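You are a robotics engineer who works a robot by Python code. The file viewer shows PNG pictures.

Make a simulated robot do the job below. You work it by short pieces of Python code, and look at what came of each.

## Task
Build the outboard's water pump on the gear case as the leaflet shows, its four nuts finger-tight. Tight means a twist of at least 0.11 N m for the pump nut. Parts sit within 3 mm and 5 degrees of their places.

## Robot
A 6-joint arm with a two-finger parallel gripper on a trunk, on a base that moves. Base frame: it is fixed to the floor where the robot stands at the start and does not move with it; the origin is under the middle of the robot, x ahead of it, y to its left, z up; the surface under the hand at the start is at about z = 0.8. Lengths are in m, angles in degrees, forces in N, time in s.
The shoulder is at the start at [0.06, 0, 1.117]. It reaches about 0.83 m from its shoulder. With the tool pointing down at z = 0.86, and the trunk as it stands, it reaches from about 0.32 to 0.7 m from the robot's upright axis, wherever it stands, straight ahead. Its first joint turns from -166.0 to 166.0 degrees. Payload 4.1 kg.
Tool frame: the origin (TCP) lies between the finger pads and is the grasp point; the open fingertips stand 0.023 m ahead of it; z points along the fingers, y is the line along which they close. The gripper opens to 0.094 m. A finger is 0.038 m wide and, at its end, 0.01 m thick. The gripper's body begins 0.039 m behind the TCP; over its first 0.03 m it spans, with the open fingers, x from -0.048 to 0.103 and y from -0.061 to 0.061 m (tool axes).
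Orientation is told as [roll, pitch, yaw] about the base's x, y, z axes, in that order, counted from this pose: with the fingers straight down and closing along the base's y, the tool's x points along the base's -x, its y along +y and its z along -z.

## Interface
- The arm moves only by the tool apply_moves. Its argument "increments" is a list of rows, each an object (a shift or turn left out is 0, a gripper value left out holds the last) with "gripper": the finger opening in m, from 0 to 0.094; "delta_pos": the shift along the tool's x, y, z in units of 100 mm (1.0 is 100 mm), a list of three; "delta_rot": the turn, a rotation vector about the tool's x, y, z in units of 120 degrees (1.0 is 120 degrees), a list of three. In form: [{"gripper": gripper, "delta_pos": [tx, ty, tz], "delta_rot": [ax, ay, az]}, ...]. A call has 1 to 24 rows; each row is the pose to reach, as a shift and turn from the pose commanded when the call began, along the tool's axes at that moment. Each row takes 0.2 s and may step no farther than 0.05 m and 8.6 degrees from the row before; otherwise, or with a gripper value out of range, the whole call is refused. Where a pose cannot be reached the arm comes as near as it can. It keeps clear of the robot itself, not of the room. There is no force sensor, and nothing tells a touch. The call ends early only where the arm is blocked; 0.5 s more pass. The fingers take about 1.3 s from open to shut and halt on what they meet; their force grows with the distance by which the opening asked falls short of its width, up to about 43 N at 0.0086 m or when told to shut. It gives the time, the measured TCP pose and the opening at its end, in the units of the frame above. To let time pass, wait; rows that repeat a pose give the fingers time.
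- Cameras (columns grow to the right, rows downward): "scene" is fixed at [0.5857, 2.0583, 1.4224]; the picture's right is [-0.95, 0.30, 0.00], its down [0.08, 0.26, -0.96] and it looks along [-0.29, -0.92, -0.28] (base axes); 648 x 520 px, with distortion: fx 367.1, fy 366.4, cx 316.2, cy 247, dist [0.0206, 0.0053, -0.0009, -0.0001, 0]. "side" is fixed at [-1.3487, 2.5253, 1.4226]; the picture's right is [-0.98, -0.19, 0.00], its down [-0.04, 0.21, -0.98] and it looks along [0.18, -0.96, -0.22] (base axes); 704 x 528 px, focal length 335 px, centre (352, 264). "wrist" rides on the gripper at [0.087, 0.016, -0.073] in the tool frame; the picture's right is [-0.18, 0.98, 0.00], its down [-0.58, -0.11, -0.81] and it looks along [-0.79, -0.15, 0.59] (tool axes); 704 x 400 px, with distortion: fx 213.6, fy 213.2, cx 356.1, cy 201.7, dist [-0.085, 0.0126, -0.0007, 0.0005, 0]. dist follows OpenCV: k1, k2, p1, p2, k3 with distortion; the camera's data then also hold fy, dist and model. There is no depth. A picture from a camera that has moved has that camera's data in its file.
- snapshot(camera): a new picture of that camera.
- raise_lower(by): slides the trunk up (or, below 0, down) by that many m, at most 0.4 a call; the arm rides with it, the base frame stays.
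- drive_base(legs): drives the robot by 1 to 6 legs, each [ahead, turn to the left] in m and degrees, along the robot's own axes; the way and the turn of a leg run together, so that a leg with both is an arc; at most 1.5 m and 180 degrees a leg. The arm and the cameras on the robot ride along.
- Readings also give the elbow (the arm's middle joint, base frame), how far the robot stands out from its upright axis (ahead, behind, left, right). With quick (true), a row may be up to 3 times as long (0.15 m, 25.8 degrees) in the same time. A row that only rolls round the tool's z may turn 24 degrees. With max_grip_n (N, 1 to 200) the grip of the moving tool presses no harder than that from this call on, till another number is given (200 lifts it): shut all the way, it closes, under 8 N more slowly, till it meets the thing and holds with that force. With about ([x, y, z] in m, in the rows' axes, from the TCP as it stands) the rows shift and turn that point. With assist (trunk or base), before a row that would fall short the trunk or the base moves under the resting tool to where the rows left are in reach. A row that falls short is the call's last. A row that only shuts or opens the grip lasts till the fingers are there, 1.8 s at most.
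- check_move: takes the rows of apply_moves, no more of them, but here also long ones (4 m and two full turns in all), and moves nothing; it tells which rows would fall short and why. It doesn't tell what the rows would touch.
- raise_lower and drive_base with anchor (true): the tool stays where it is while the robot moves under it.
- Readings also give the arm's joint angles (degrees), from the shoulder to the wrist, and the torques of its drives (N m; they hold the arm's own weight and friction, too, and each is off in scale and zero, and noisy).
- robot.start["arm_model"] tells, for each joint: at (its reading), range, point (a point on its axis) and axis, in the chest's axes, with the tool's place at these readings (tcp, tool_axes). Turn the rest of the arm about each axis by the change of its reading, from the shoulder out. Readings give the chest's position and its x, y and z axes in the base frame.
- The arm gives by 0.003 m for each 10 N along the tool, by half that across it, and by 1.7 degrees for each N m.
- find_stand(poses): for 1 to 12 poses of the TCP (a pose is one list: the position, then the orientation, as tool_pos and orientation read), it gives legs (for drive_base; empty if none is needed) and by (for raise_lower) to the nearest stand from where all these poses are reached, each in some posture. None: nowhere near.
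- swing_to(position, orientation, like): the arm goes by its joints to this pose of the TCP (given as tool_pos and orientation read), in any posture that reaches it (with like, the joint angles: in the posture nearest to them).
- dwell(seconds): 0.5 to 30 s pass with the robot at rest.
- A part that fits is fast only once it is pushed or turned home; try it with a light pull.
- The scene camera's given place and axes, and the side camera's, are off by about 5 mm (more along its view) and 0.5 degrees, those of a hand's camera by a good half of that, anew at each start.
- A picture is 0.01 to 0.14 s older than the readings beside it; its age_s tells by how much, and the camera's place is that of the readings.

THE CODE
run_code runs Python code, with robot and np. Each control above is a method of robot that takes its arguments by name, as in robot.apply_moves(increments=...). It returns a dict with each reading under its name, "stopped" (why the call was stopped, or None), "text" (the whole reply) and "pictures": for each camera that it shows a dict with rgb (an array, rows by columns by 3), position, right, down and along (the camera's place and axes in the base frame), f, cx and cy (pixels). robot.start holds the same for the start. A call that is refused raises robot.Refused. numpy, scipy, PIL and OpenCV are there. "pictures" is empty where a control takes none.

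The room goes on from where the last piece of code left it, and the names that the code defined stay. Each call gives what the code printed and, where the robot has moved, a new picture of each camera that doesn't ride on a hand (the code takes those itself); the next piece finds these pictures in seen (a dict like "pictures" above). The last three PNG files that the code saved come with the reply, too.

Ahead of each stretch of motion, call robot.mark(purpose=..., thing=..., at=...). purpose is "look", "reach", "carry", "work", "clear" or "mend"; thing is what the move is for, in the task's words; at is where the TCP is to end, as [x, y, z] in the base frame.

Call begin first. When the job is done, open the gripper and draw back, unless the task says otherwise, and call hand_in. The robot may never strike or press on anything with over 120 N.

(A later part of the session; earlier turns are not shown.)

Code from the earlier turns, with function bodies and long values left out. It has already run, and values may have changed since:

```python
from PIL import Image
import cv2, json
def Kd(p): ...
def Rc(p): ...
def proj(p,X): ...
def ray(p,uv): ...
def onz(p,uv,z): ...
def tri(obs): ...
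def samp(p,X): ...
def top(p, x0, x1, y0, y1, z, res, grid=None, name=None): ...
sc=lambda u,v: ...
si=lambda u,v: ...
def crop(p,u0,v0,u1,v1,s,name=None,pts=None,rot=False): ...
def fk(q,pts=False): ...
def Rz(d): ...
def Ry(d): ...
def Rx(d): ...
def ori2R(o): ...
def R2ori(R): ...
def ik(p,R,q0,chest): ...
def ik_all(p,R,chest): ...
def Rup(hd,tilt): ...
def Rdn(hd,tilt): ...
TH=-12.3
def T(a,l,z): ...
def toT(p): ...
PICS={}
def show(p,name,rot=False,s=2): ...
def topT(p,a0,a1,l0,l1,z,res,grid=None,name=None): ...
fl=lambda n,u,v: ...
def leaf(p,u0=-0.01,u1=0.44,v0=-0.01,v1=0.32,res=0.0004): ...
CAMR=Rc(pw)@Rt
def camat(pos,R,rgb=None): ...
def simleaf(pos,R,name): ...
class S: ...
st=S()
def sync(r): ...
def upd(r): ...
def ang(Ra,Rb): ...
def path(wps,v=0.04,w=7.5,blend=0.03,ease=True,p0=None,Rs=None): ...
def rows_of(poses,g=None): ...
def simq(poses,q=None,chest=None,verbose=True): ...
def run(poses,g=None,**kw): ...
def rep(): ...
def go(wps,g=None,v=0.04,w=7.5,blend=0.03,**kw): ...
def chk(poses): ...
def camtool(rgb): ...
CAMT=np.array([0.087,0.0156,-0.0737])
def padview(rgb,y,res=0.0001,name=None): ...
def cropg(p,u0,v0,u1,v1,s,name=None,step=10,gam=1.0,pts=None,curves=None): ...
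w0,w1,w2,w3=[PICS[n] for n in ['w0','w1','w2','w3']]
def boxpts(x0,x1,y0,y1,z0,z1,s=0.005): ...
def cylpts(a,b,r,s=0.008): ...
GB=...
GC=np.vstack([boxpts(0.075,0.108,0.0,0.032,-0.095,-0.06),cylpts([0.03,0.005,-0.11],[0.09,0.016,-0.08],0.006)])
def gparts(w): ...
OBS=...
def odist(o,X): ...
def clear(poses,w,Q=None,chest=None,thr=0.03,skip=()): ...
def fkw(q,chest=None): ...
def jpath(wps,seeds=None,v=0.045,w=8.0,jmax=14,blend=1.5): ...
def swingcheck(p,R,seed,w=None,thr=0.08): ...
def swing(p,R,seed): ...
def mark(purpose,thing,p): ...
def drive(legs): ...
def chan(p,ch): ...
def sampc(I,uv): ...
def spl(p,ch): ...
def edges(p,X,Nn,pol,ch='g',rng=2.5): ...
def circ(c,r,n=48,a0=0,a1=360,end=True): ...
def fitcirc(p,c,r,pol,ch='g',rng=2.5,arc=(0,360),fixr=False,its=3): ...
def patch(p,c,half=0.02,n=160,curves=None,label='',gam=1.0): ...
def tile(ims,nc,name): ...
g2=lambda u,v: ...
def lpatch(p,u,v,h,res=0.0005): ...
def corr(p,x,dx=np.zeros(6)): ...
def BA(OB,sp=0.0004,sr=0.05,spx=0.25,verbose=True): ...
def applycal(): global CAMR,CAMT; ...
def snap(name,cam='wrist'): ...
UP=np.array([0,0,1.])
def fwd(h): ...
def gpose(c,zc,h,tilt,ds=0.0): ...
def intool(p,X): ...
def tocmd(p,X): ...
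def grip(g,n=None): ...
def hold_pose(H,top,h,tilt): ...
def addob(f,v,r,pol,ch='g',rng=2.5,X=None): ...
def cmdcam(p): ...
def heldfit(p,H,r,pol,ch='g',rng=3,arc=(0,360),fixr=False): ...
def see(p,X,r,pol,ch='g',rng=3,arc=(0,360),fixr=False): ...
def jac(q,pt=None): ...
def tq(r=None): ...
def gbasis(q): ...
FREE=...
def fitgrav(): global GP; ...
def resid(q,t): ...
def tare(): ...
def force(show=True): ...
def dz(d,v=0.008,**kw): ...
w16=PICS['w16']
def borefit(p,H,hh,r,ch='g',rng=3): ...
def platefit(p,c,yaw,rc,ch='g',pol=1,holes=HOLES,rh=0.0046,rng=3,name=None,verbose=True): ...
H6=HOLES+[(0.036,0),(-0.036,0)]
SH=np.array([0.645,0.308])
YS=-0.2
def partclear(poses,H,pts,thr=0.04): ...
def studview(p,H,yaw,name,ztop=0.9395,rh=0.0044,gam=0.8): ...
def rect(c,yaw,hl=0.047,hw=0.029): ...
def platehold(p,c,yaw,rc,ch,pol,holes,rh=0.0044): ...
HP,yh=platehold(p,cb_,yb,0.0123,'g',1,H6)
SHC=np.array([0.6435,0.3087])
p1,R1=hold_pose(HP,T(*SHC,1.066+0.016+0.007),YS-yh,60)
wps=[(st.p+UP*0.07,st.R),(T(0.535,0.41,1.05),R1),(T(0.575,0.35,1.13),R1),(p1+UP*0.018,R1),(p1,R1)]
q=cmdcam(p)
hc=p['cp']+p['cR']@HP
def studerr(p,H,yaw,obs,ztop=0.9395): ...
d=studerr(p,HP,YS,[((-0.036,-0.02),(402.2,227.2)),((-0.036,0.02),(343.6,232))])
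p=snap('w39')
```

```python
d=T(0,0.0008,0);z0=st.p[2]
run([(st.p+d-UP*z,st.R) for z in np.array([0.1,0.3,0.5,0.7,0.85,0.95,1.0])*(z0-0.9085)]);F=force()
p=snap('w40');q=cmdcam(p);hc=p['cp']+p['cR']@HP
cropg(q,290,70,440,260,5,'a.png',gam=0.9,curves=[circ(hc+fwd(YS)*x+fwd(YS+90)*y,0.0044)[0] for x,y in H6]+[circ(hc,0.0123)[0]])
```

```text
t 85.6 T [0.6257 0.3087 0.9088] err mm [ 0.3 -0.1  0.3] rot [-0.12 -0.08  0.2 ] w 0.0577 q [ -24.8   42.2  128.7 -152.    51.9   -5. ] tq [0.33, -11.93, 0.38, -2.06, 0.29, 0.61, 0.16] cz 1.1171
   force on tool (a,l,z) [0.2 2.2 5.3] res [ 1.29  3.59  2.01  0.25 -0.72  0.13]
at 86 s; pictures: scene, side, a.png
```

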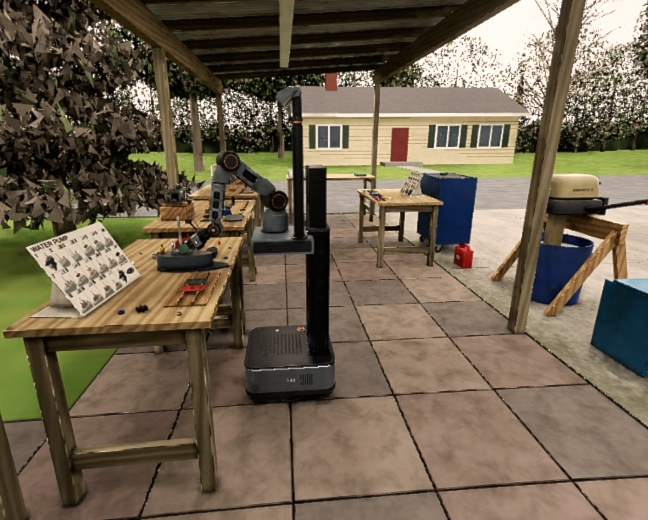

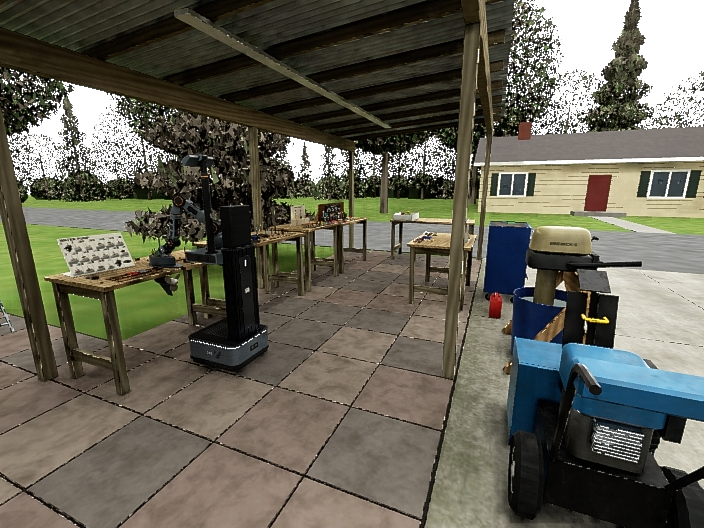

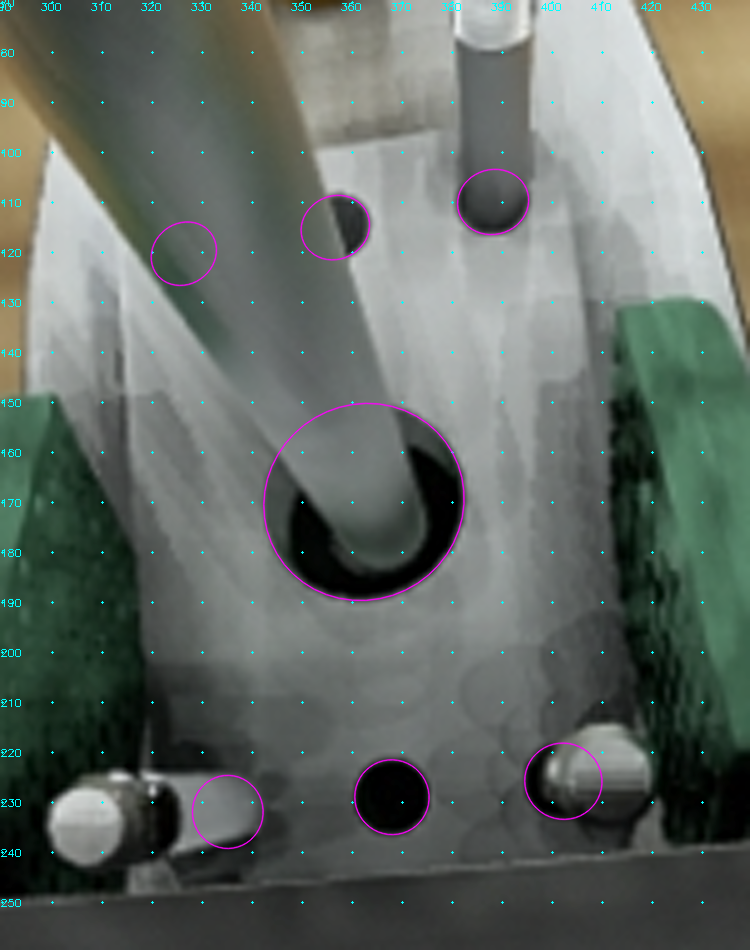

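```python
mark('clear','pump base',T(0.56,0.308,0.95))
run([(st.p+UP*0.0015,st.R)],0.072)
st.tare=np.zeros(6)
p=snap('w41')
def sideview(rgb,x,name=None,res=0.0001):
    pt=camtool(rgb);ys=np.arange(-0.06,0.06,res);zs=np.arange(0.03,-0.045,-res)
    X=np.stack(np.broadcast_arrays(x,ys[None,:],zs[:,None]),-1)
    im=(255*(samp(pt,X)/255.)**0.6).astype(np.uint8)
    for y in np.arange(-0.05,0.051,0.005):
        for z in np.arange(-0.04,0.026,0.005):
            cv2.drawMarker(im,(int(round((y+0.06)/res)),int(round((0.03-z)/res))),(255,0,0) if abs(y)<1e-6 or abs(z)<1e-6 else (0,255,255),0,5,1)
    if name: Image.fromarray(im).save(name)
    return im
sideview(PICS['w9']['rgb'],0.019,'a.png')
a=cropg(PICS['w34'],480,95,704,175,6);b=cropg(PICS['w17'],0,0,224,50,6)
Image.fromarray(np.vstack([a,b])).save('b.png')
cropg(PICS['w2'],270,110,360,175,12,'c.png')
```

```text
t 86.4 T [0.6256 0.3087 0.9086] err mm [ 0.2 -0.1 -1.4] rot [-0.12 -0.08  0.2 ] w 0.0718 q [ -24.8   42.2  128.7 -152.    51.9   -5. ] tq [-0.7, -14.0, 0.4, -3.46, 0.06, 1.09, 0.08] cz 1.117
at 86 s; pictures: scene, side, a.png, b.png, c.png
```

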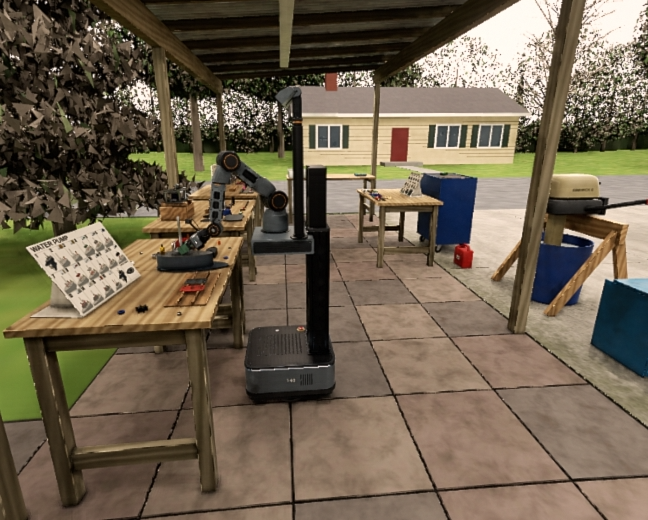

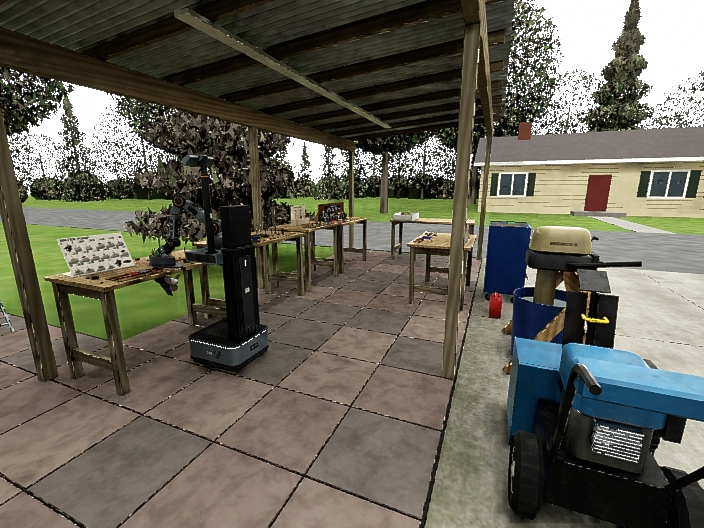

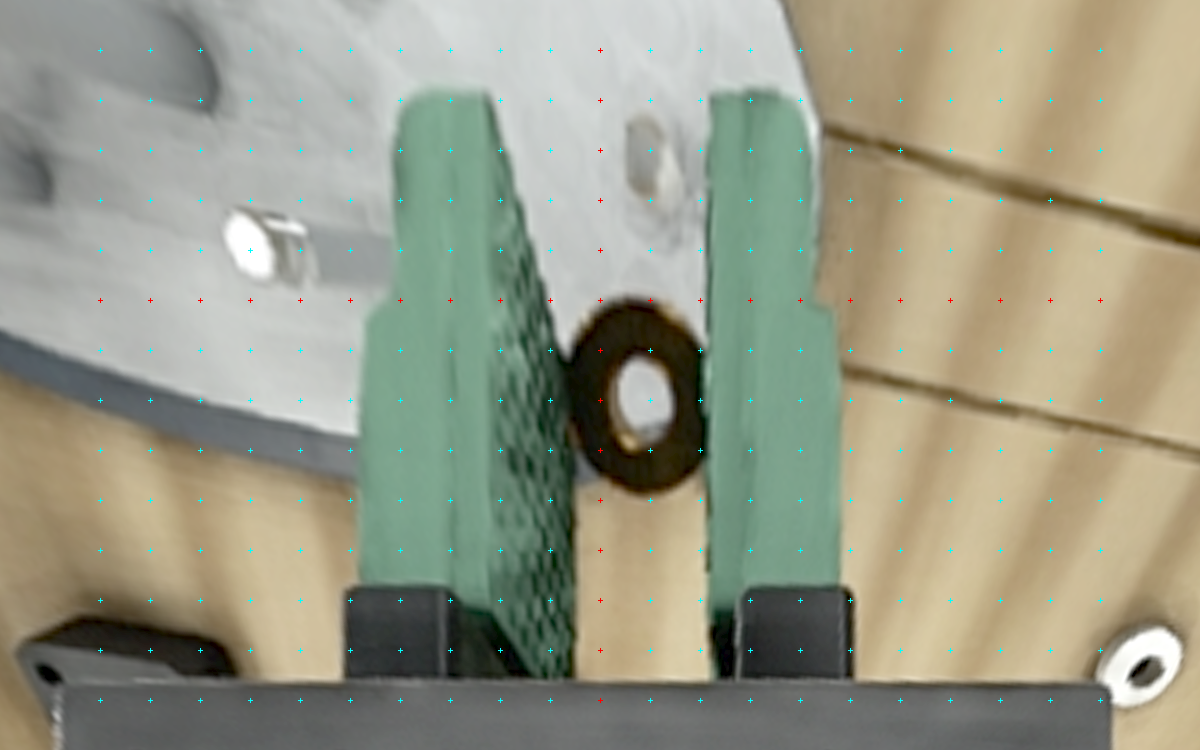

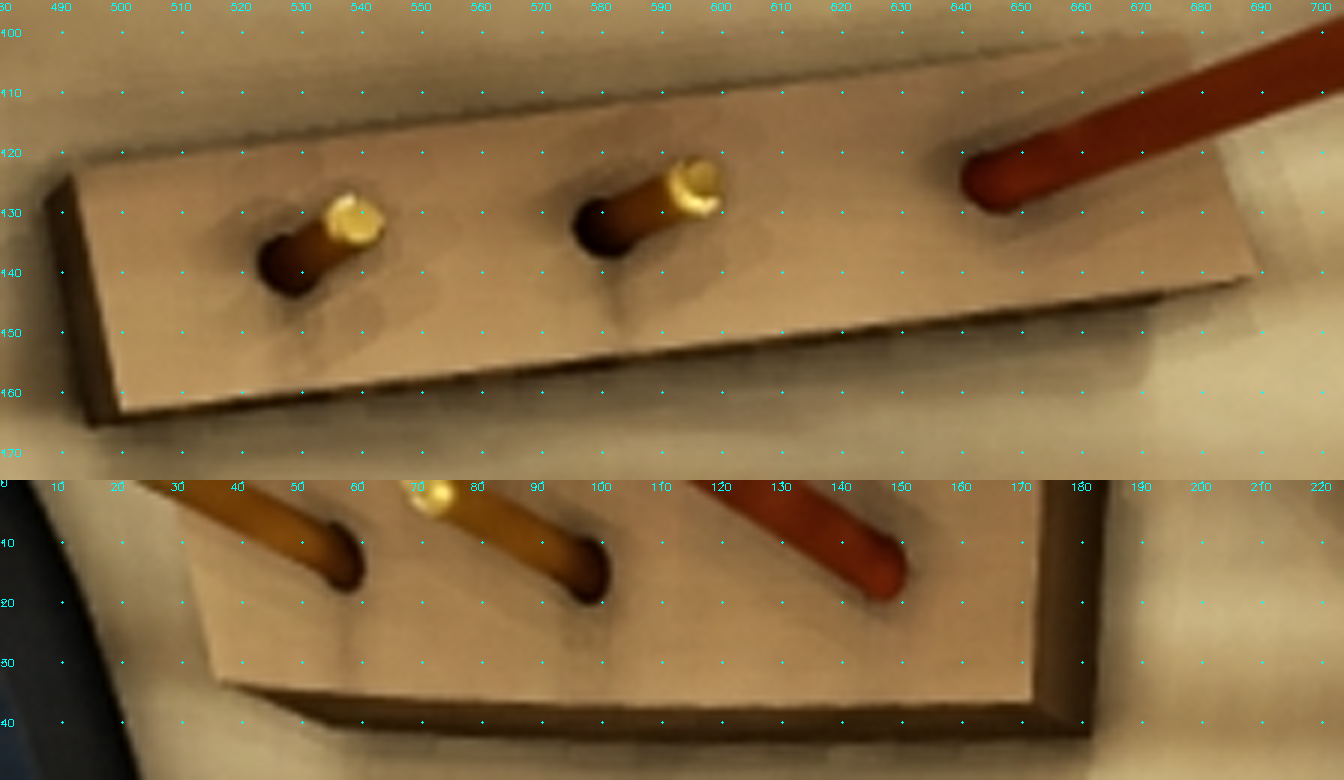

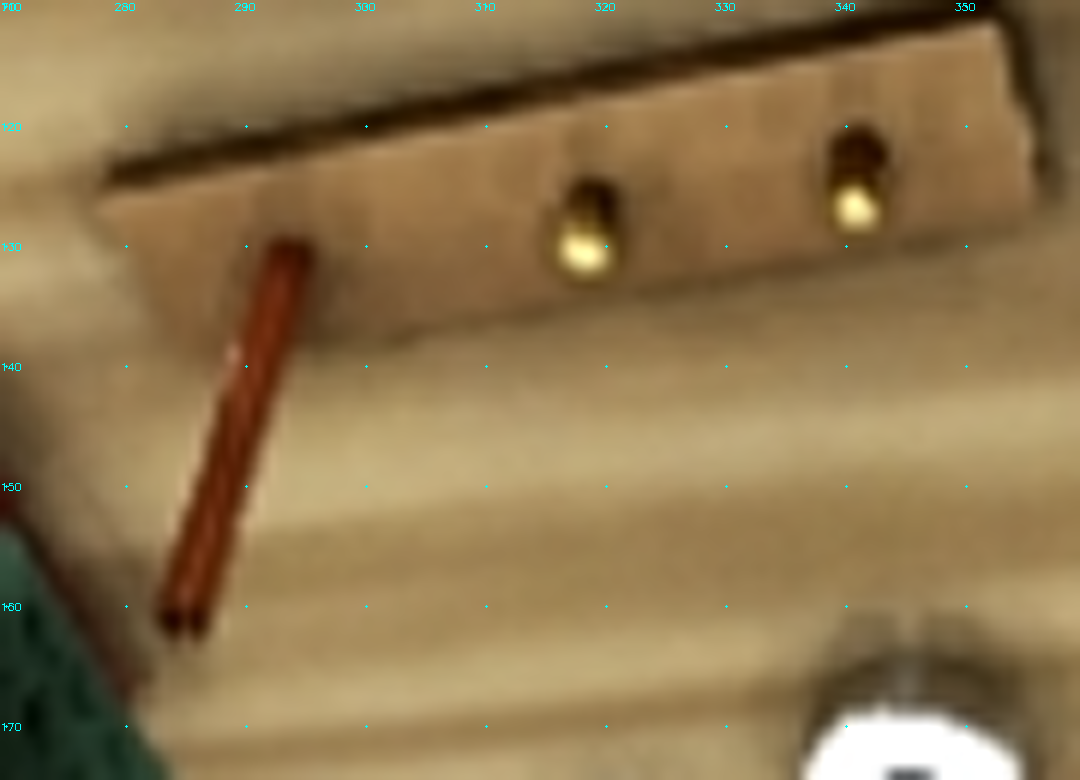

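```python
def gparts(w):
    f=np.vstack([boxpts(-0.019,0.019,w/2+0.0007,w/2+0.0107,0,0.022,0.002),boxpts(-0.019,0.019,w/2+0.0007,w/2+0.0137,-0.029,0.0,0.002),boxpts(-0.021,0.021,w/2+0.003,w/2+0.0153,-0.039,-0.029,0.003)])
    return dict(fing=np.vstack([f,f*[1,-1,1]]),body=GB,cam=GC)
GB=np.vstack([boxpts(-0.022,0.022,-0.054,0.054,-0.058,-0.039,0.003),boxpts(-0.033,0.033,-0.061,0.061,-0.095,-0.056),boxpts(-0.048,0.0,-0.04,0.04,-0.09,-0.062),cylpts([0,0,-0.09],[0,0,-0.2],0.04)])
GC=np.vstack([boxpts(-0.016,0.016,-0.016,0.016,-0.028,0.002)@CAMR+CAMT,cylpts([0.03,0.005,-0.11],[0.095,0.016,-0.085],0.006)])
print(GC[GC[:,2]>-0.069].max(0))
w34,w17=PICS['w34'],PICS['w17']
for nm,obs in dict(d1=[(w34,(538.7,131.3)),(w2,(340.8,126.7))],d2=[(w34,(595.5,125.7)),(w2,(318.3,130.5)),(w17,(72.5,1.5))],h1=[(w34,(528,138.8)),(w2,(341,122)),(w17,(56,12.5))],h2=[(w34,(580.8,132.6)),(w2,(318.8,126.2)),(w17,(96.5,14.7))],h3=[(w34,(646,125)),(w2,(293.7,131)),(w17,(145.5,14.5))],
  tube=[(w2,(284.7,161.3)),(w0,(414.8,181.3)),(PICS['w30'],g2(1190,292)),(PICS['w29'],g2(1137,315))],sealA=[(w17,g2(149,437)),(w0,g2(1014,113)),(w16,g2(308,532))],sealB=[(PICS['w26'],g2(564,44)),(PICS['w35'],g2(187,199)),(w1,fl('w1',919,516)[1])]).items():
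    X,e=tri([(a,np.array(b,float)) for a,b in obs]);print(nm,toT(X),e)
OBS.update(base=('b',0.598,0.692,0.279,0.337,0.893),cav=('e',0.60,0.308,0.195,0.075,0.816),nutN=('c',0.454,-0.005,0.009,0.815),d1=('c',0.679,0.155,0.004,0.83),d2=('c',0.679,0.102,0.004,0.83))
for h in (55,70,85):
    pg,Rg=gpose((0.45,0.185),0.8025,h,65);print(h,ik_all(pg,Rg,st.chest));clear([(pg,Rg)],0.04)
for z in (0.895,1.08):
    pg,Rg=gpose(SH,z,90,65);print(z,ik_all(pg,Rg,st.chest),ik_all(pg,Rg,(T(0.25,0.27,1.118),TH+36)));clear([(pg,Rg)],0.028)
```

```text
[ 0.1138  0.0335 -0.0555]
d1 [0.6729 0.1585 0.8305] [array([ 0.54, -0.82]), array([ 0.09, -0.35])]
d2 [0.6739 0.1073 0.828 ] [array([-0.35, -1.78]), array([-0.32, -0.31]), array([-0.09,  1.07])]
h1 [0.6739 0.1572 0.8126] [array([-0.2, -1.6]), array([-0.18, -0.02]), array([0.76, 1.88])]
h2 [0.6738 0.1073 0.8131] [array([ 0.13, -1.53]), array([-0.1 , -0.11]), array([0.44, 1.5 ])]
h3 [0.6737 0.0478 0.8134] [array([ 0.03, -1.66]), array([-0.21, -0.14]), array([0.09, 1.44])]
tube [0.6744 0.0475 0.9102] [array([-0.07, -0.36]), array([ 0.16, -0.06]), array([ 0.34, -0.93]), array([0.16, 0.14])]
sealA [0.4521 0.1777 0.8078] [array([-0.09,  1.17]), array([-0.18,  0.68]), array([ 0.68, -0.29])]
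sealB [0.7416 0.8118 0.8086] [array([0.4 , 0.92]), array([-0.35, -0.14]), array([-0.21,  0.22])]
55 [array([ 37.,  61., 137.,  97.,  66., -21.])]
clear: fing-table 2.7@0, body-table 11.9@0, body-chest 15.2@0, fing-hous 23.3@0
70 [array([ 35.,  60., 131.,  80.,  63., -12.])]
clear: fing-table 2.7@0, body-table 11.9@0, body-hous 21.8@0, fing-hous 26.1@0
85 [array([ 32.,  60., 124.,  65.,  63.,  -4.])]
clear: body-hous 0.6@0, fing-table 2.7@0, body-table 11.9@0, fing-hous 22.4@0
0.895 [array([ 5., 54., 97., 73., 70., 31.]), array([   5.,   54.,   97., -107.,  -70., -149.])] [array([ 62.,  46., 116.,  58.,  73.,  16.]), array([  62.,   46.,  116., -122.,  -73., -164.])]
clear: fing-base 2.2@0, fing-NR 4.3@0, fing-FR 4.3@0, fing-NL 8.0@0, fing-FL 8.0@0, fing-shaft 8.7@0, cam-shaft 14.9@0, fing-case 19.2@0, body-NR 20.4@0, body-FR 20.4@0
1.08 [array([  5.,  30., 100.,  68.,  77.,  52.]), array([   5.,   30.,  100., -112.,  -77., -128.])] [array([ 62.,  18., 119.,  55.,  88.,  38.]), array([  62.,   18.,  119., -125.,  -88., -142.])]
clear: fing-shaft 16.7@0
at 86 s; pictures: none, as the robot has not moved
```

```python
OBS.update(chest=('b',-0.05,0.295,0.0,0.345,0.955),armbase=('c',0.175,0.17,0.085,1.2),d1=('c',0.6735,0.158,0.004,0.83),d2=('c',0.6735,0.1073,0.004,0.83),tube=('c',0.674,0.0477,0.005,0.911),rod=('c',0.738,0.308,0.009,0.925))
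pg,Rg=gpose((0.4521,0.1777),0.8025,68,65)
pa=T(0.555,0.308,1.0)
poses=path([(st.p+T(-0.045,0,0.035),st.R),(pa,st.R)],v=0.04,blend=0.015);Q,E=simq(poses);clear(poses,0.072,Q,skip=('armbase',))
save=st.q;st.q=Q[-1]
for dzz in (0.08,0.16):
    q,e=ik(pg+UP*dzz,Rg,np.array([35,45,135,80,63,-5.]),st.chest);Qs=np.linspace(st.q,q,25);ps=[fkw(x) for x in Qs];print(q.round());clear(ps,0.06,None,thr=0.07);print(np.array([toT(a) for a,b in ps])[::4])
st.q=save
```

```text
n 4 maxerr 0.0 maxstep [3. 9. 6. 4. 3. 3.] min [ -31.   19.  132. -151.   47.  -12.] max [ -26.   39.  145. -141.   52.   -5.] end [ -31.   19.  145. -141.   47.  -12.]
clear: fing-base 7.2@0, fing-NR 11.9@0, fing-NL 13.5@0, fing-case 18.6@0, body-NL 25.7@0, body-NR 25.8@0, cam-shaft 28.3@0
[ 36.  43. 140.  77.  64.  -2.]
clear: fing-chest -34.8@16, body-chest 1.8@17, fing-armbase 3.7@17, cam-armbase 27.1@16, fing-NR 39.1@2, body-armbase 44.2@18, fing-NL 44.4@1, fing-shaft 45.6@1, fing-hous 50.1@24, fing-case 67.3@21
[[0.555  0.308  1.    ]
 [0.5276 0.1615 0.9681]
 [0.4298 0.0787 0.9399]
 [0.3306 0.0874 0.9229]
 [0.2985 0.1534 0.9172]
 [0.353  0.2014 0.9157]
 [0.4476 0.1667 0.9092]]
[ 36.  24. 145.  71.  68.  12.]
clear: fing-chest -17.0@17, fing-armbase 9.3@17, cam-armbase 19.8@14, body-chest 25.0@18, fing-NR 43.4@2, fing-shaft 45.1@1, body-armbase 45.2@18, fing-NL 46.9@1
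[[0.555  0.308  1.    ]
 [0.531  0.1621 0.9852]
 [0.4377 0.0761 0.9671]
 [0.3397 0.0792 0.9546]
 [0.3037 0.1419 0.9539]
 [0.3527 0.1932 0.9667]
 [0.4476 0.1667 0.9892]]
at 86 s; pictures: none, as the robot has not moved
```

```python
pg,Rg=gpose((0.4521,0.1777),0.8025,-20,65)
go([(st.p+T(-0.04,0,0.028),st.R),(T(0.565,0.308,0.965),st.R)],v=0.035,blend=0.01)
p=snap('w42');show(p,'b.png');FREE.append((st.q,tq()))
mark('reach','blue seal',pg)
drive([[-0.10,0]])
OBS.update(chest=('b',-0.15,0.195,0.0,0.345,0.955));del OBS['armbase']
poses=path([(T(0.455,0.22,0.92),Rup(TH-12,63)),(pg+UP*0.035,Rg)],v=0.035,blend=0.02);Q,E=simq(poses);clear(poses,0.05,Q);assert E.max()<1
run(poses,0.042);FREE.append((st.q,tq()))
p=snap('w43');show(p,'a.png')
tile([patch(p,T(0.4521,0.1777,0.8078),0.025,600,gam=0.7)],1,'c.png')
```

```text
t 87.6 T [0.5644 0.3106 0.9656] err mm [-0.6  2.6  0.6] rot [-0.19 -0.16  0.01] w 0.0718 q [ -30.3   27.1  142.4 -145.5   51.2   -6.9] tq [-0.61, -10.27, 0.4, -3.88, 0.08, 1.04, 0.03] cz 1.117
base [0.0133 0.1714] 0.0 None
t 88.8 T [0.4625 0.309  0.9653] err mm [0. 0. 0.] rot [0. 0. 0.] w 0.0718 q [ -30.3   27.2  142.3 -145.5   51.3   -6.9] tq [-0.39, -10.65, 0.47, -3.69, -0.02, 0.98, 0.02] cz 1.1173
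n 6 maxerr 0.0 maxstep [4. 7. 2. 1. 5. 3.] min [ -29.   29.  141. -148.   54.   -5.] max [ -17.   53.  145. -146.   77.    9.] end [ -17.   53.  141. -146.   77.    9.]
clear: 
t 90.5 T [0.4426 0.181  0.8654] err mm [ 1.7 -0.7  1.2] rot [0.21 0.1  0.07] w 0.0419 q [ -16.    53.   140.7 -146.7   76.1    8.4] tq [-0.66, -12.87, 0.43, -0.17, 0.23, 1.1, 0.08] cz 1.1173
at 90 s; pictures: scene, side, b.png, a.png, c.png
```

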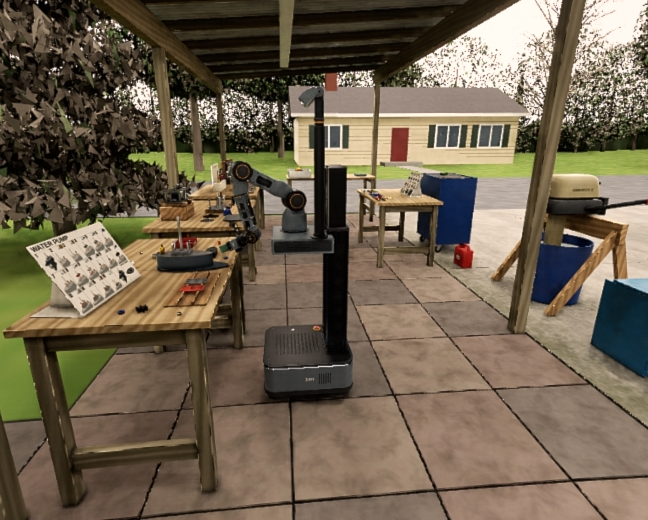

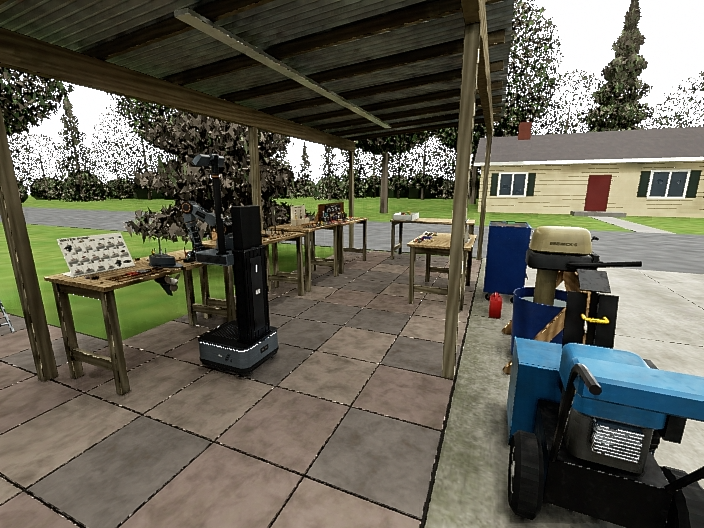

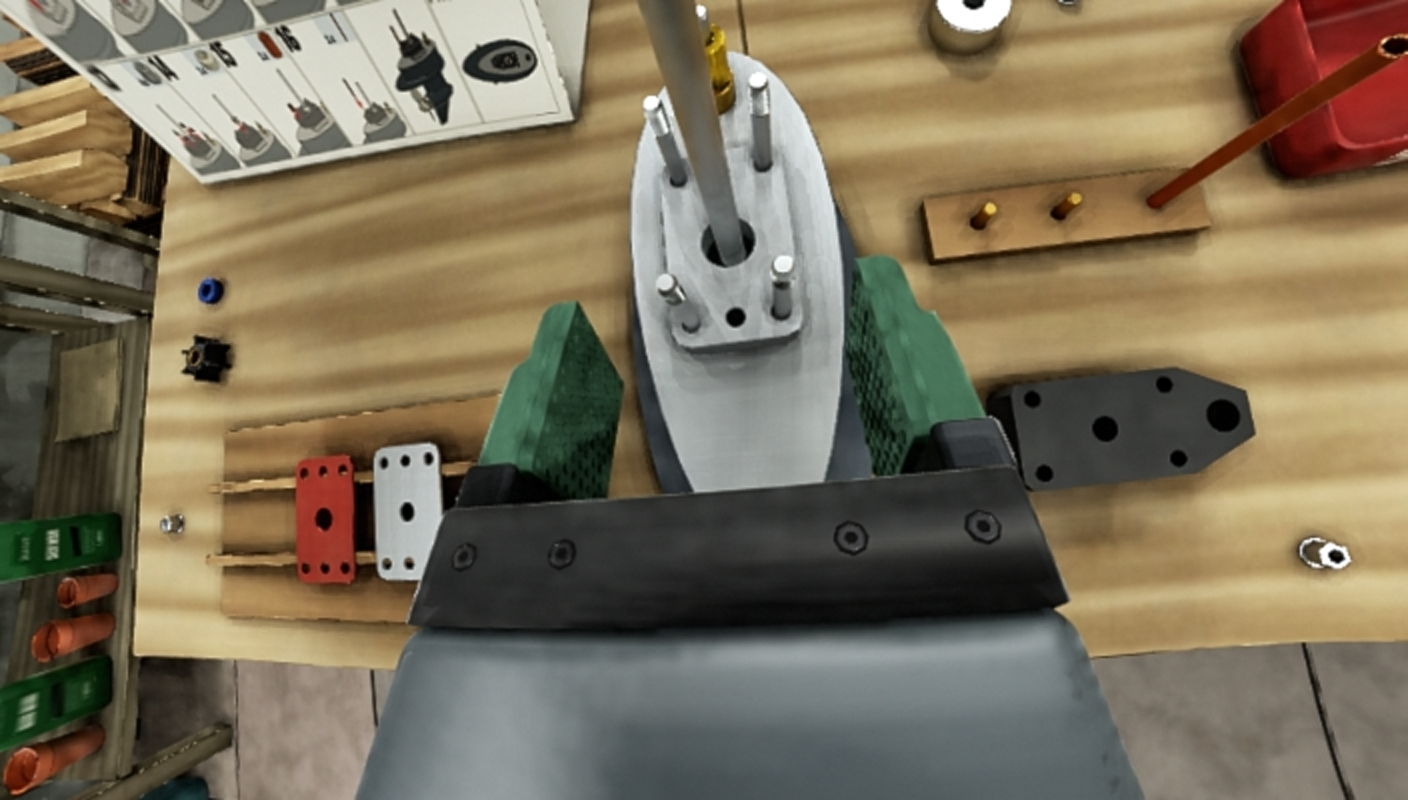

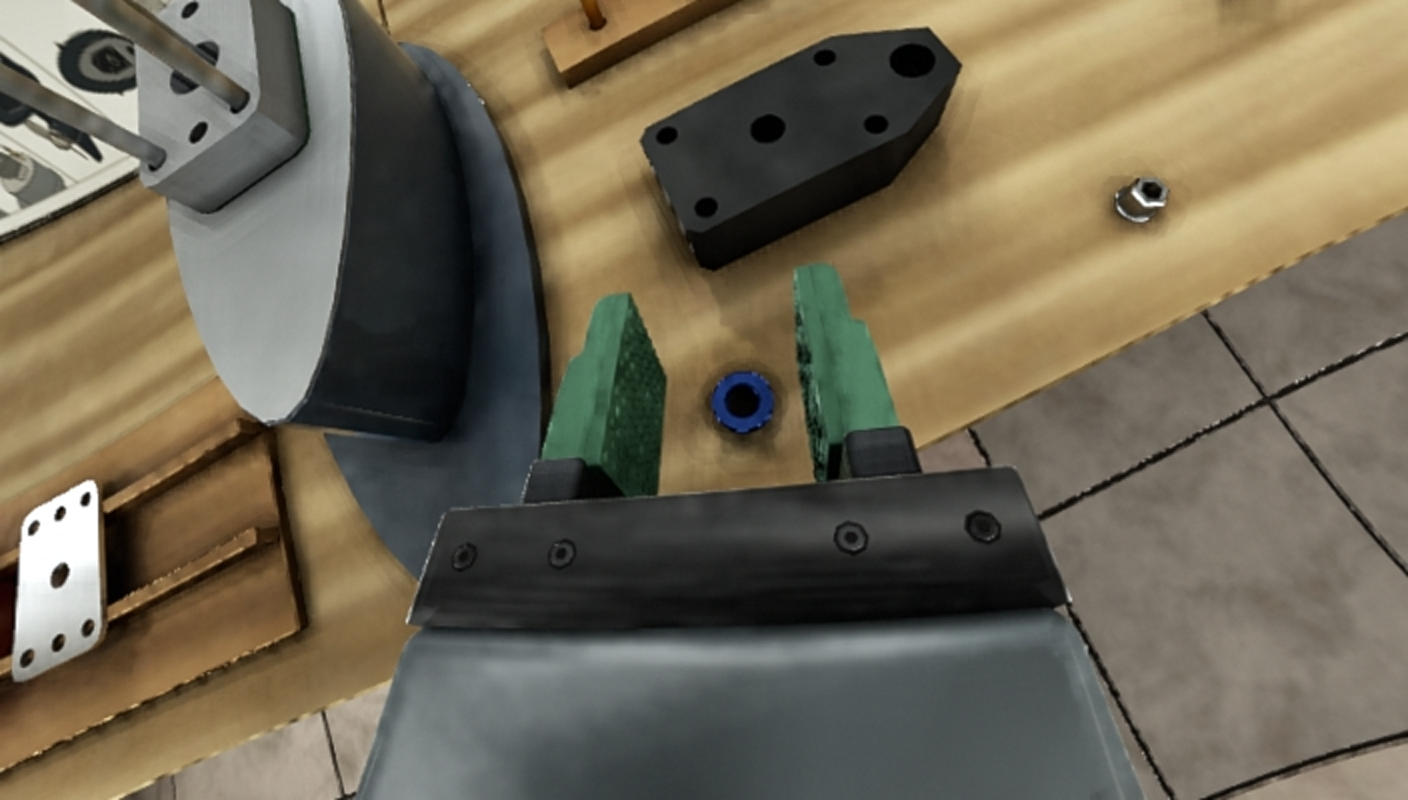

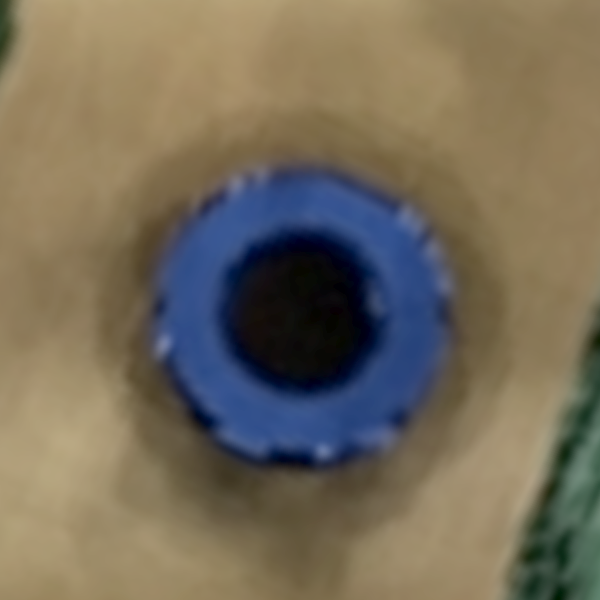

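```python
c1=see(p,T(0.451,0.1775,0.808),0.0068,1,'b',3);c2=see(p,T(0.451,0.1775,0.808),0.012,1,'r',3)
c=toT(c1)
pg,Rg=gpose(c,0.8022+np.clip((c[2]-0.808)*0.5-0.0003,-0.0005,0.001),-20,65)
go([(pg,Rg)],v=0.014);force()
p=snap('w44')
grip(0.0,20)
p=snap('w45')
a=cropg(PICS['w44'],320,140,430,245,6,gam=0.7);b=cropg(p,320,140,430,245,6,gam=0.7);Image.fromarray(np.hstack([a,b])).save('a.png')
cc,rr,e,n=fitcirc(p,T(0.451,0.1775,0.808),0.0068,1,'b',3);HS=intool(p,cc);print(toT(cc),rr,e,HS)
```

```text
seen [0.4511 0.1775 0.808 ] r 7.0 e 0.11 44 cmd [0.4481 0.179  0.8076]
seen [0.4504 0.1777 0.808 ] r 12.54 e 0.39 45 cmd [0.4474 0.1792 0.8076]
t 91.6 T [0.4375 0.1835 0.8303] err mm [0.7 0.4 1.9] rot [0.23 0.21 0.08] w 0.0419 q [ -17.1   61.   136.7 -146.3   79.2   10.9] tq [-0.16, -12.63, 0.41, 0.17, 0.24, 1.16, 0.05] cz 1.1173
   force on tool (a,l,z) [-0.5  0.   0.7] res [ 0.41  0.74  0.06 -0.11 -0.03 -0.03]
t 93.3 T [0.4375 0.1837 0.8299] err mm [0.6 0.6 1.5] rot [0.23 0.21 0.08] w 0.023 q [ -17.2   61.1  136.7 -146.2   79.2   10.9] tq [-0.71, -12.57, 0.4, 0.29, 0.27, 1.01, 0.08] cz 1.1173
[0.4526 0.1791 0.808 ] 0.006897210340401269 0.36837442862000547 [-0.0127 -0.0002  0.0215]
at 93 s; pictures: scene, side, a.png
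```

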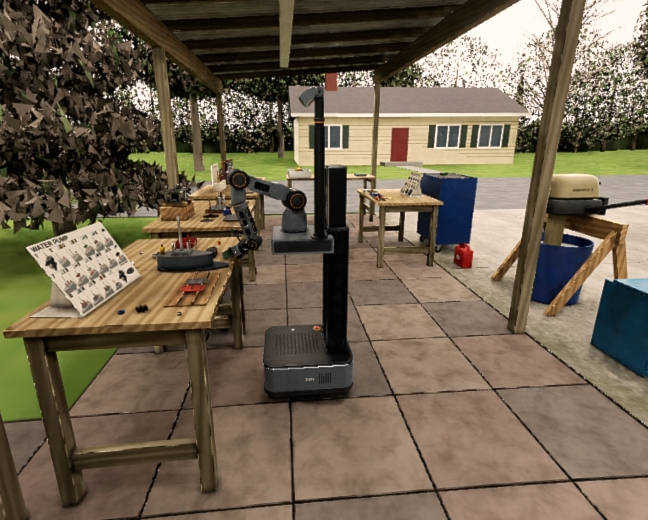

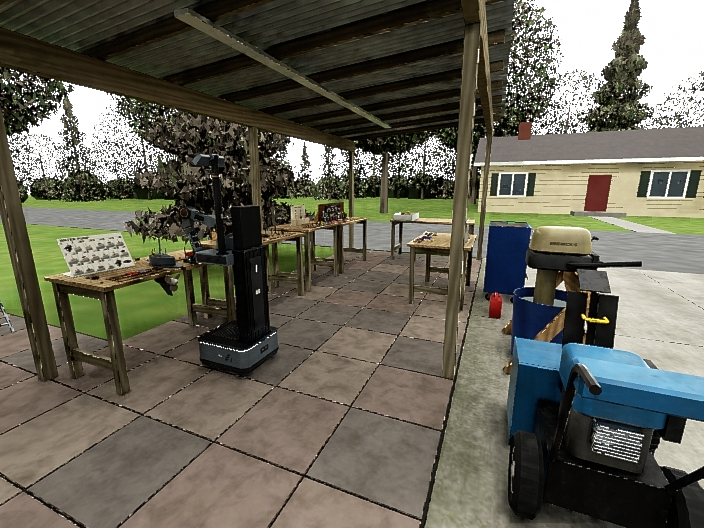

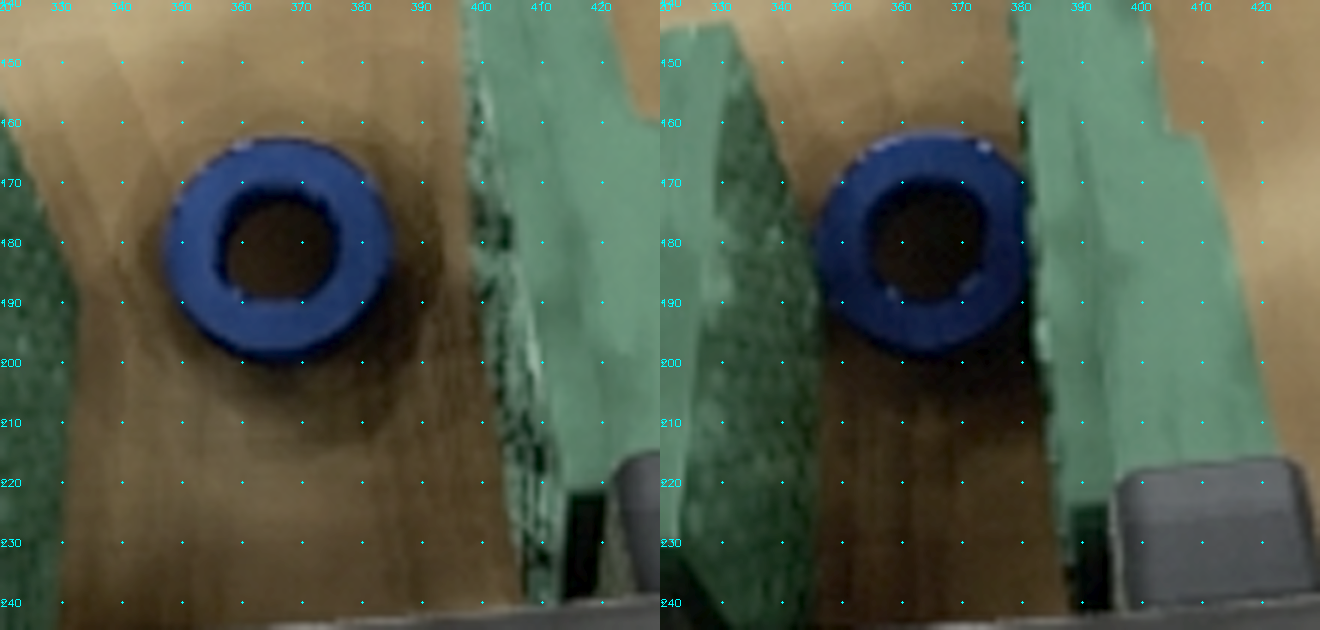

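```python
mark('mend','blue seal',st.p+fwd(-20)*0.004)
grip(0.031)
run([(st.p+fwd(-20)*0.004-UP*0.0008,st.R)]);force()
grip(0.0,20)
p=snap('w46');cropg(p,320,140,430,245,6,'a.png',gam=0.7)
cc,rr,e,n=fitcirc(p,T(0.4526,0.179,0.808),0.0068,1,'b',3);HS=intool(p,cc);print(toT(cc),rr,e,HS,st.R@HS@fwd(-20),(st.R@HS)[2])
```

```text
t 94.1 T [0.4375 0.1838 0.8298] err mm [0.6 0.7 1.4] rot [0.18 0.12 0.18] w 0.0307 q [ -17.2   61.1  136.7 -146.2   79.2   10.9] tq [-0.53, -12.71, 0.33, 0.22, 0.33, 1.08, 0.08] cz 1.1173
t 94.8 T [0.4421 0.1818 0.828 ] err mm [1.5 0.  0.4] rot [0.14 0.15 0.09] w 0.0307 q [ -16.4   61.   136.2 -146.8   78.9   10.4] tq [-0.83, -12.36, 0.47, -0.04, 0.42, 1.03, 0.12] cz 1.1173
   force on tool (a,l,z) [0.2 0.2 1. ] res [-0.26  1.08 -0.08  0.08 -0.16  0.04]
t 96.0 T [0.4421 0.1821 0.8277] err mm [1.4 0.3 0.1] rot [0.18 0.12 0.08] w 0.0231 q [ -16.5   61.1  136.1 -146.7   78.9   10.4] tq [-0.75, -12.38, 0.49, -0.02, 0.36, 1.1, 0.08] cz 1.1173
[0.4521 0.1782 0.808 ] 0.007086923681139071 0.2848103737785754 [-0.0149 -0.0003  0.0182] 0.010193779994270444 -0.021155197364898595
at 96 s; pictures: scene, side, a.png
```

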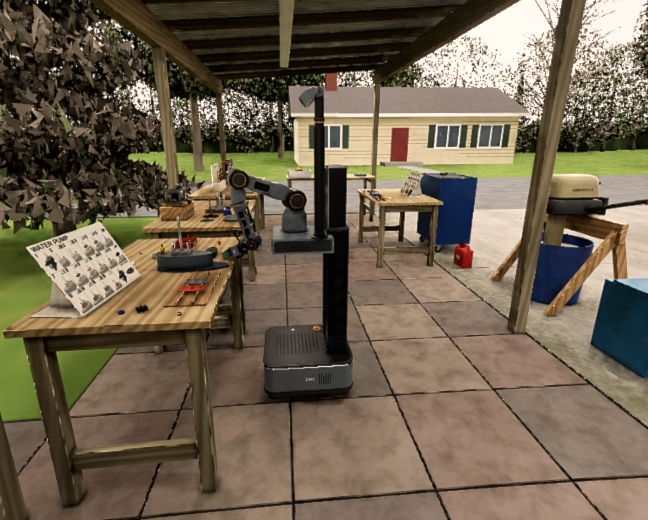

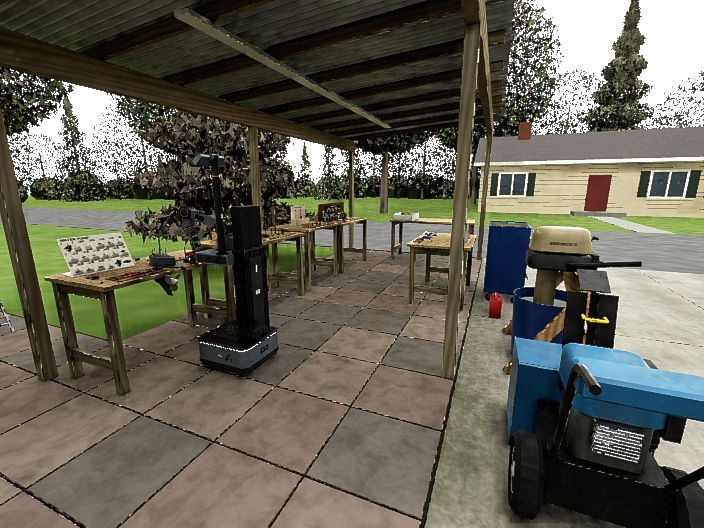

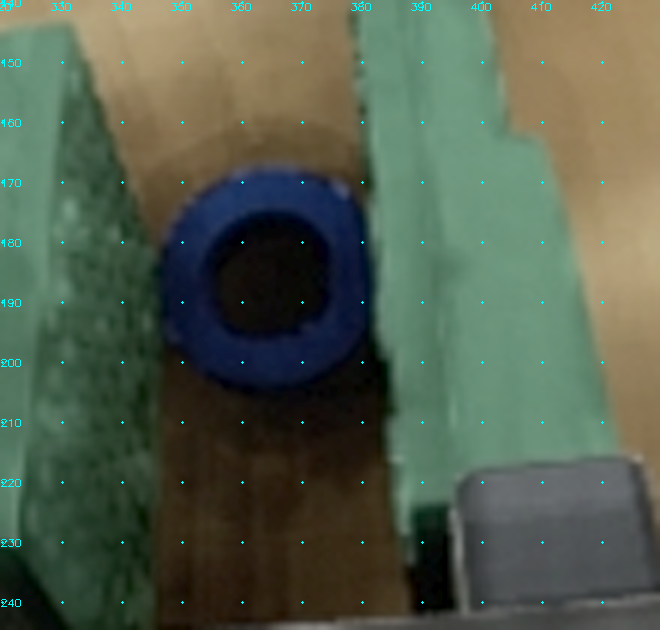

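```python
pT=T(0.408,0.048,1.135);RT=Rup(TH-100,65)
poses=path([(st.p+UP*0.06,st.R),(T(0.45,0.10,1.03),Rup(TH-60,65)),(pT,RT)],v=0.04,w=8);Q,E=simq(poses);clear(poses,0.024,Q);chk(poses)
chL=(T(0.235,0.275,1.118),TH+25)
for z,h in [(1.08,-75),(1.08,-90),(0.895,-90)]: print(ik_all(*gpose(SH,z,h,65),chL))
print('sealB',ik_all(*gpose((0.7416,0.8118),0.802,85,65),chL),ik_all(*gpose((0.7416,0.8118),0.802,100,65),chL))
print('fardowel',ik_all(*gpose((0.681,0.308),0.90,180,58),chL),ik_all(*gpose((0.681,0.308),0.97,180,58),chL),ik_all(*gpose((0.6735,0.158),0.82,180,58),chL))
```

```text
n 13 maxerr 0.0 maxstep [ 2.  8.  4. 10.  5.  8.] min [ -17.   11.  123. -146.   60.  -44.] max [ -5.  57. 144. -62.  83.  10.] end [ -5.  11. 123. -62.  83. -44.]
clear: fing-table 20.3@0, body-cav 28.7@0
every row is in reach
[array([ -4.,  14., 126., -63.,  80., -40.]), array([ -4.,  14., 126., 117., -80., 140.])]
[array([ -2.,  20., 117., -54.,  89., -38.]), array([ -2.,  20., 117., 126., -89., 142.])]
[array([ -2.,  47., 114., -57.,  75., -18.]), array([ -2.,  47., 114., 123., -75., 162.])]
sealB [array([-13.,  79.,  62., 108.,  44.,  41.]), array([ -13.,   79.,   62.,  -72.,  -44., -139.])] [array([-10.,  87.,  44.,  86.,  55.,  56.]), array([ -10.,   87.,   44.,  -94.,  -55., -124.])]
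fardowel [array([ 24.,  61.,  75.,   1., 102.,   1.])] [array([ 24.,  52.,  78.,   1., 108.,   1.])] [array([ 40.,  74.,  64., -13.,  99., -10.])]
at 96 s; pictures: scene, side
```

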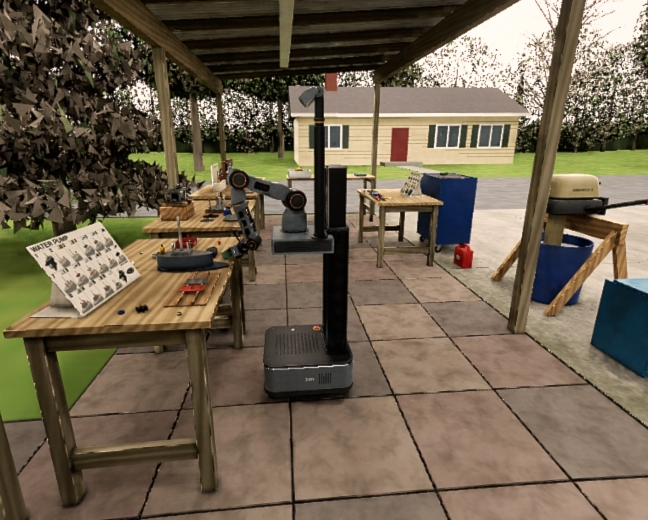

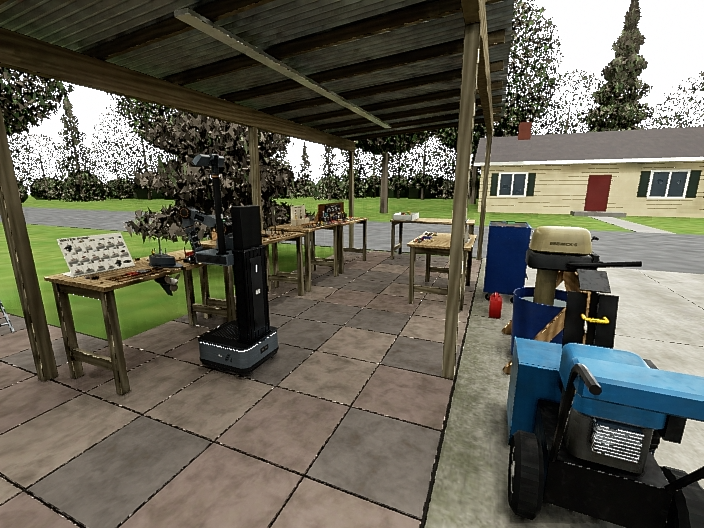

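```python
pT=T(0.405,0.068,1.135);RT=Rup(TH-112,65)
mark('carry','blue seal',hold_pose(HS,T(*SH,0.90),-90,65)[0])
go([(st.p+UP*0.06,st.R),(T(0.45,0.11,1.03),Rup(TH-65,65)),(pT,RT)],v=0.04,w=8)
drive([[0,25],[0.245,0]])
del OBS['chest']
p=snap('w47');FREE.append((st.q,tq()));show(p,'a.png')
q=cmdcam(p);Ht,Hb=borefit(p,HS,0.008,0.0068,'g',3)
cropg(q,335,155,395,215,12,'b.png',gam=0.7,curves=[circ(p['cp']+p['cR']@Ht,0.0068)[0],circ(p['cp']+p['cR']@Hb,0.0068)[0],circ(p['cp']+p['cR']@HS,0.0122)[0]])
```

```text
t 99.4 T [0.4058 0.0666 1.1368] err mm [ 0.8 -1.4  1.8] rot [ 0.23  0.15 -0.34] w 0.0231 q [ -6.3  15.6 116.1 -52.6  92.4 -41.2] tq [-1.08, -10.09, 0.44, -6.03, -0.69, 0.86, 0.1] cz 1.118
base [0.2341 0.2731] 25.200000000000003 None
t 102.7 T [0.6331 0.3488 1.1355] err mm [0. 0. 0.] rot [0. 0. 0.] w 0.0231 q [ -6.3  15.6 116.2 -52.8  92.3 -41.1] tq [-0.58, -10.41, 0.36, -6.49, -0.57, 0.95, 0.06] cz 1.1164
bore top [ 0.01 -0.1   0.  ] 0.22 48 bottom [-0.09 -0.05  0.  ] 0.08 48
at 103 s; pictures: scene, side, a.png, b.png
```

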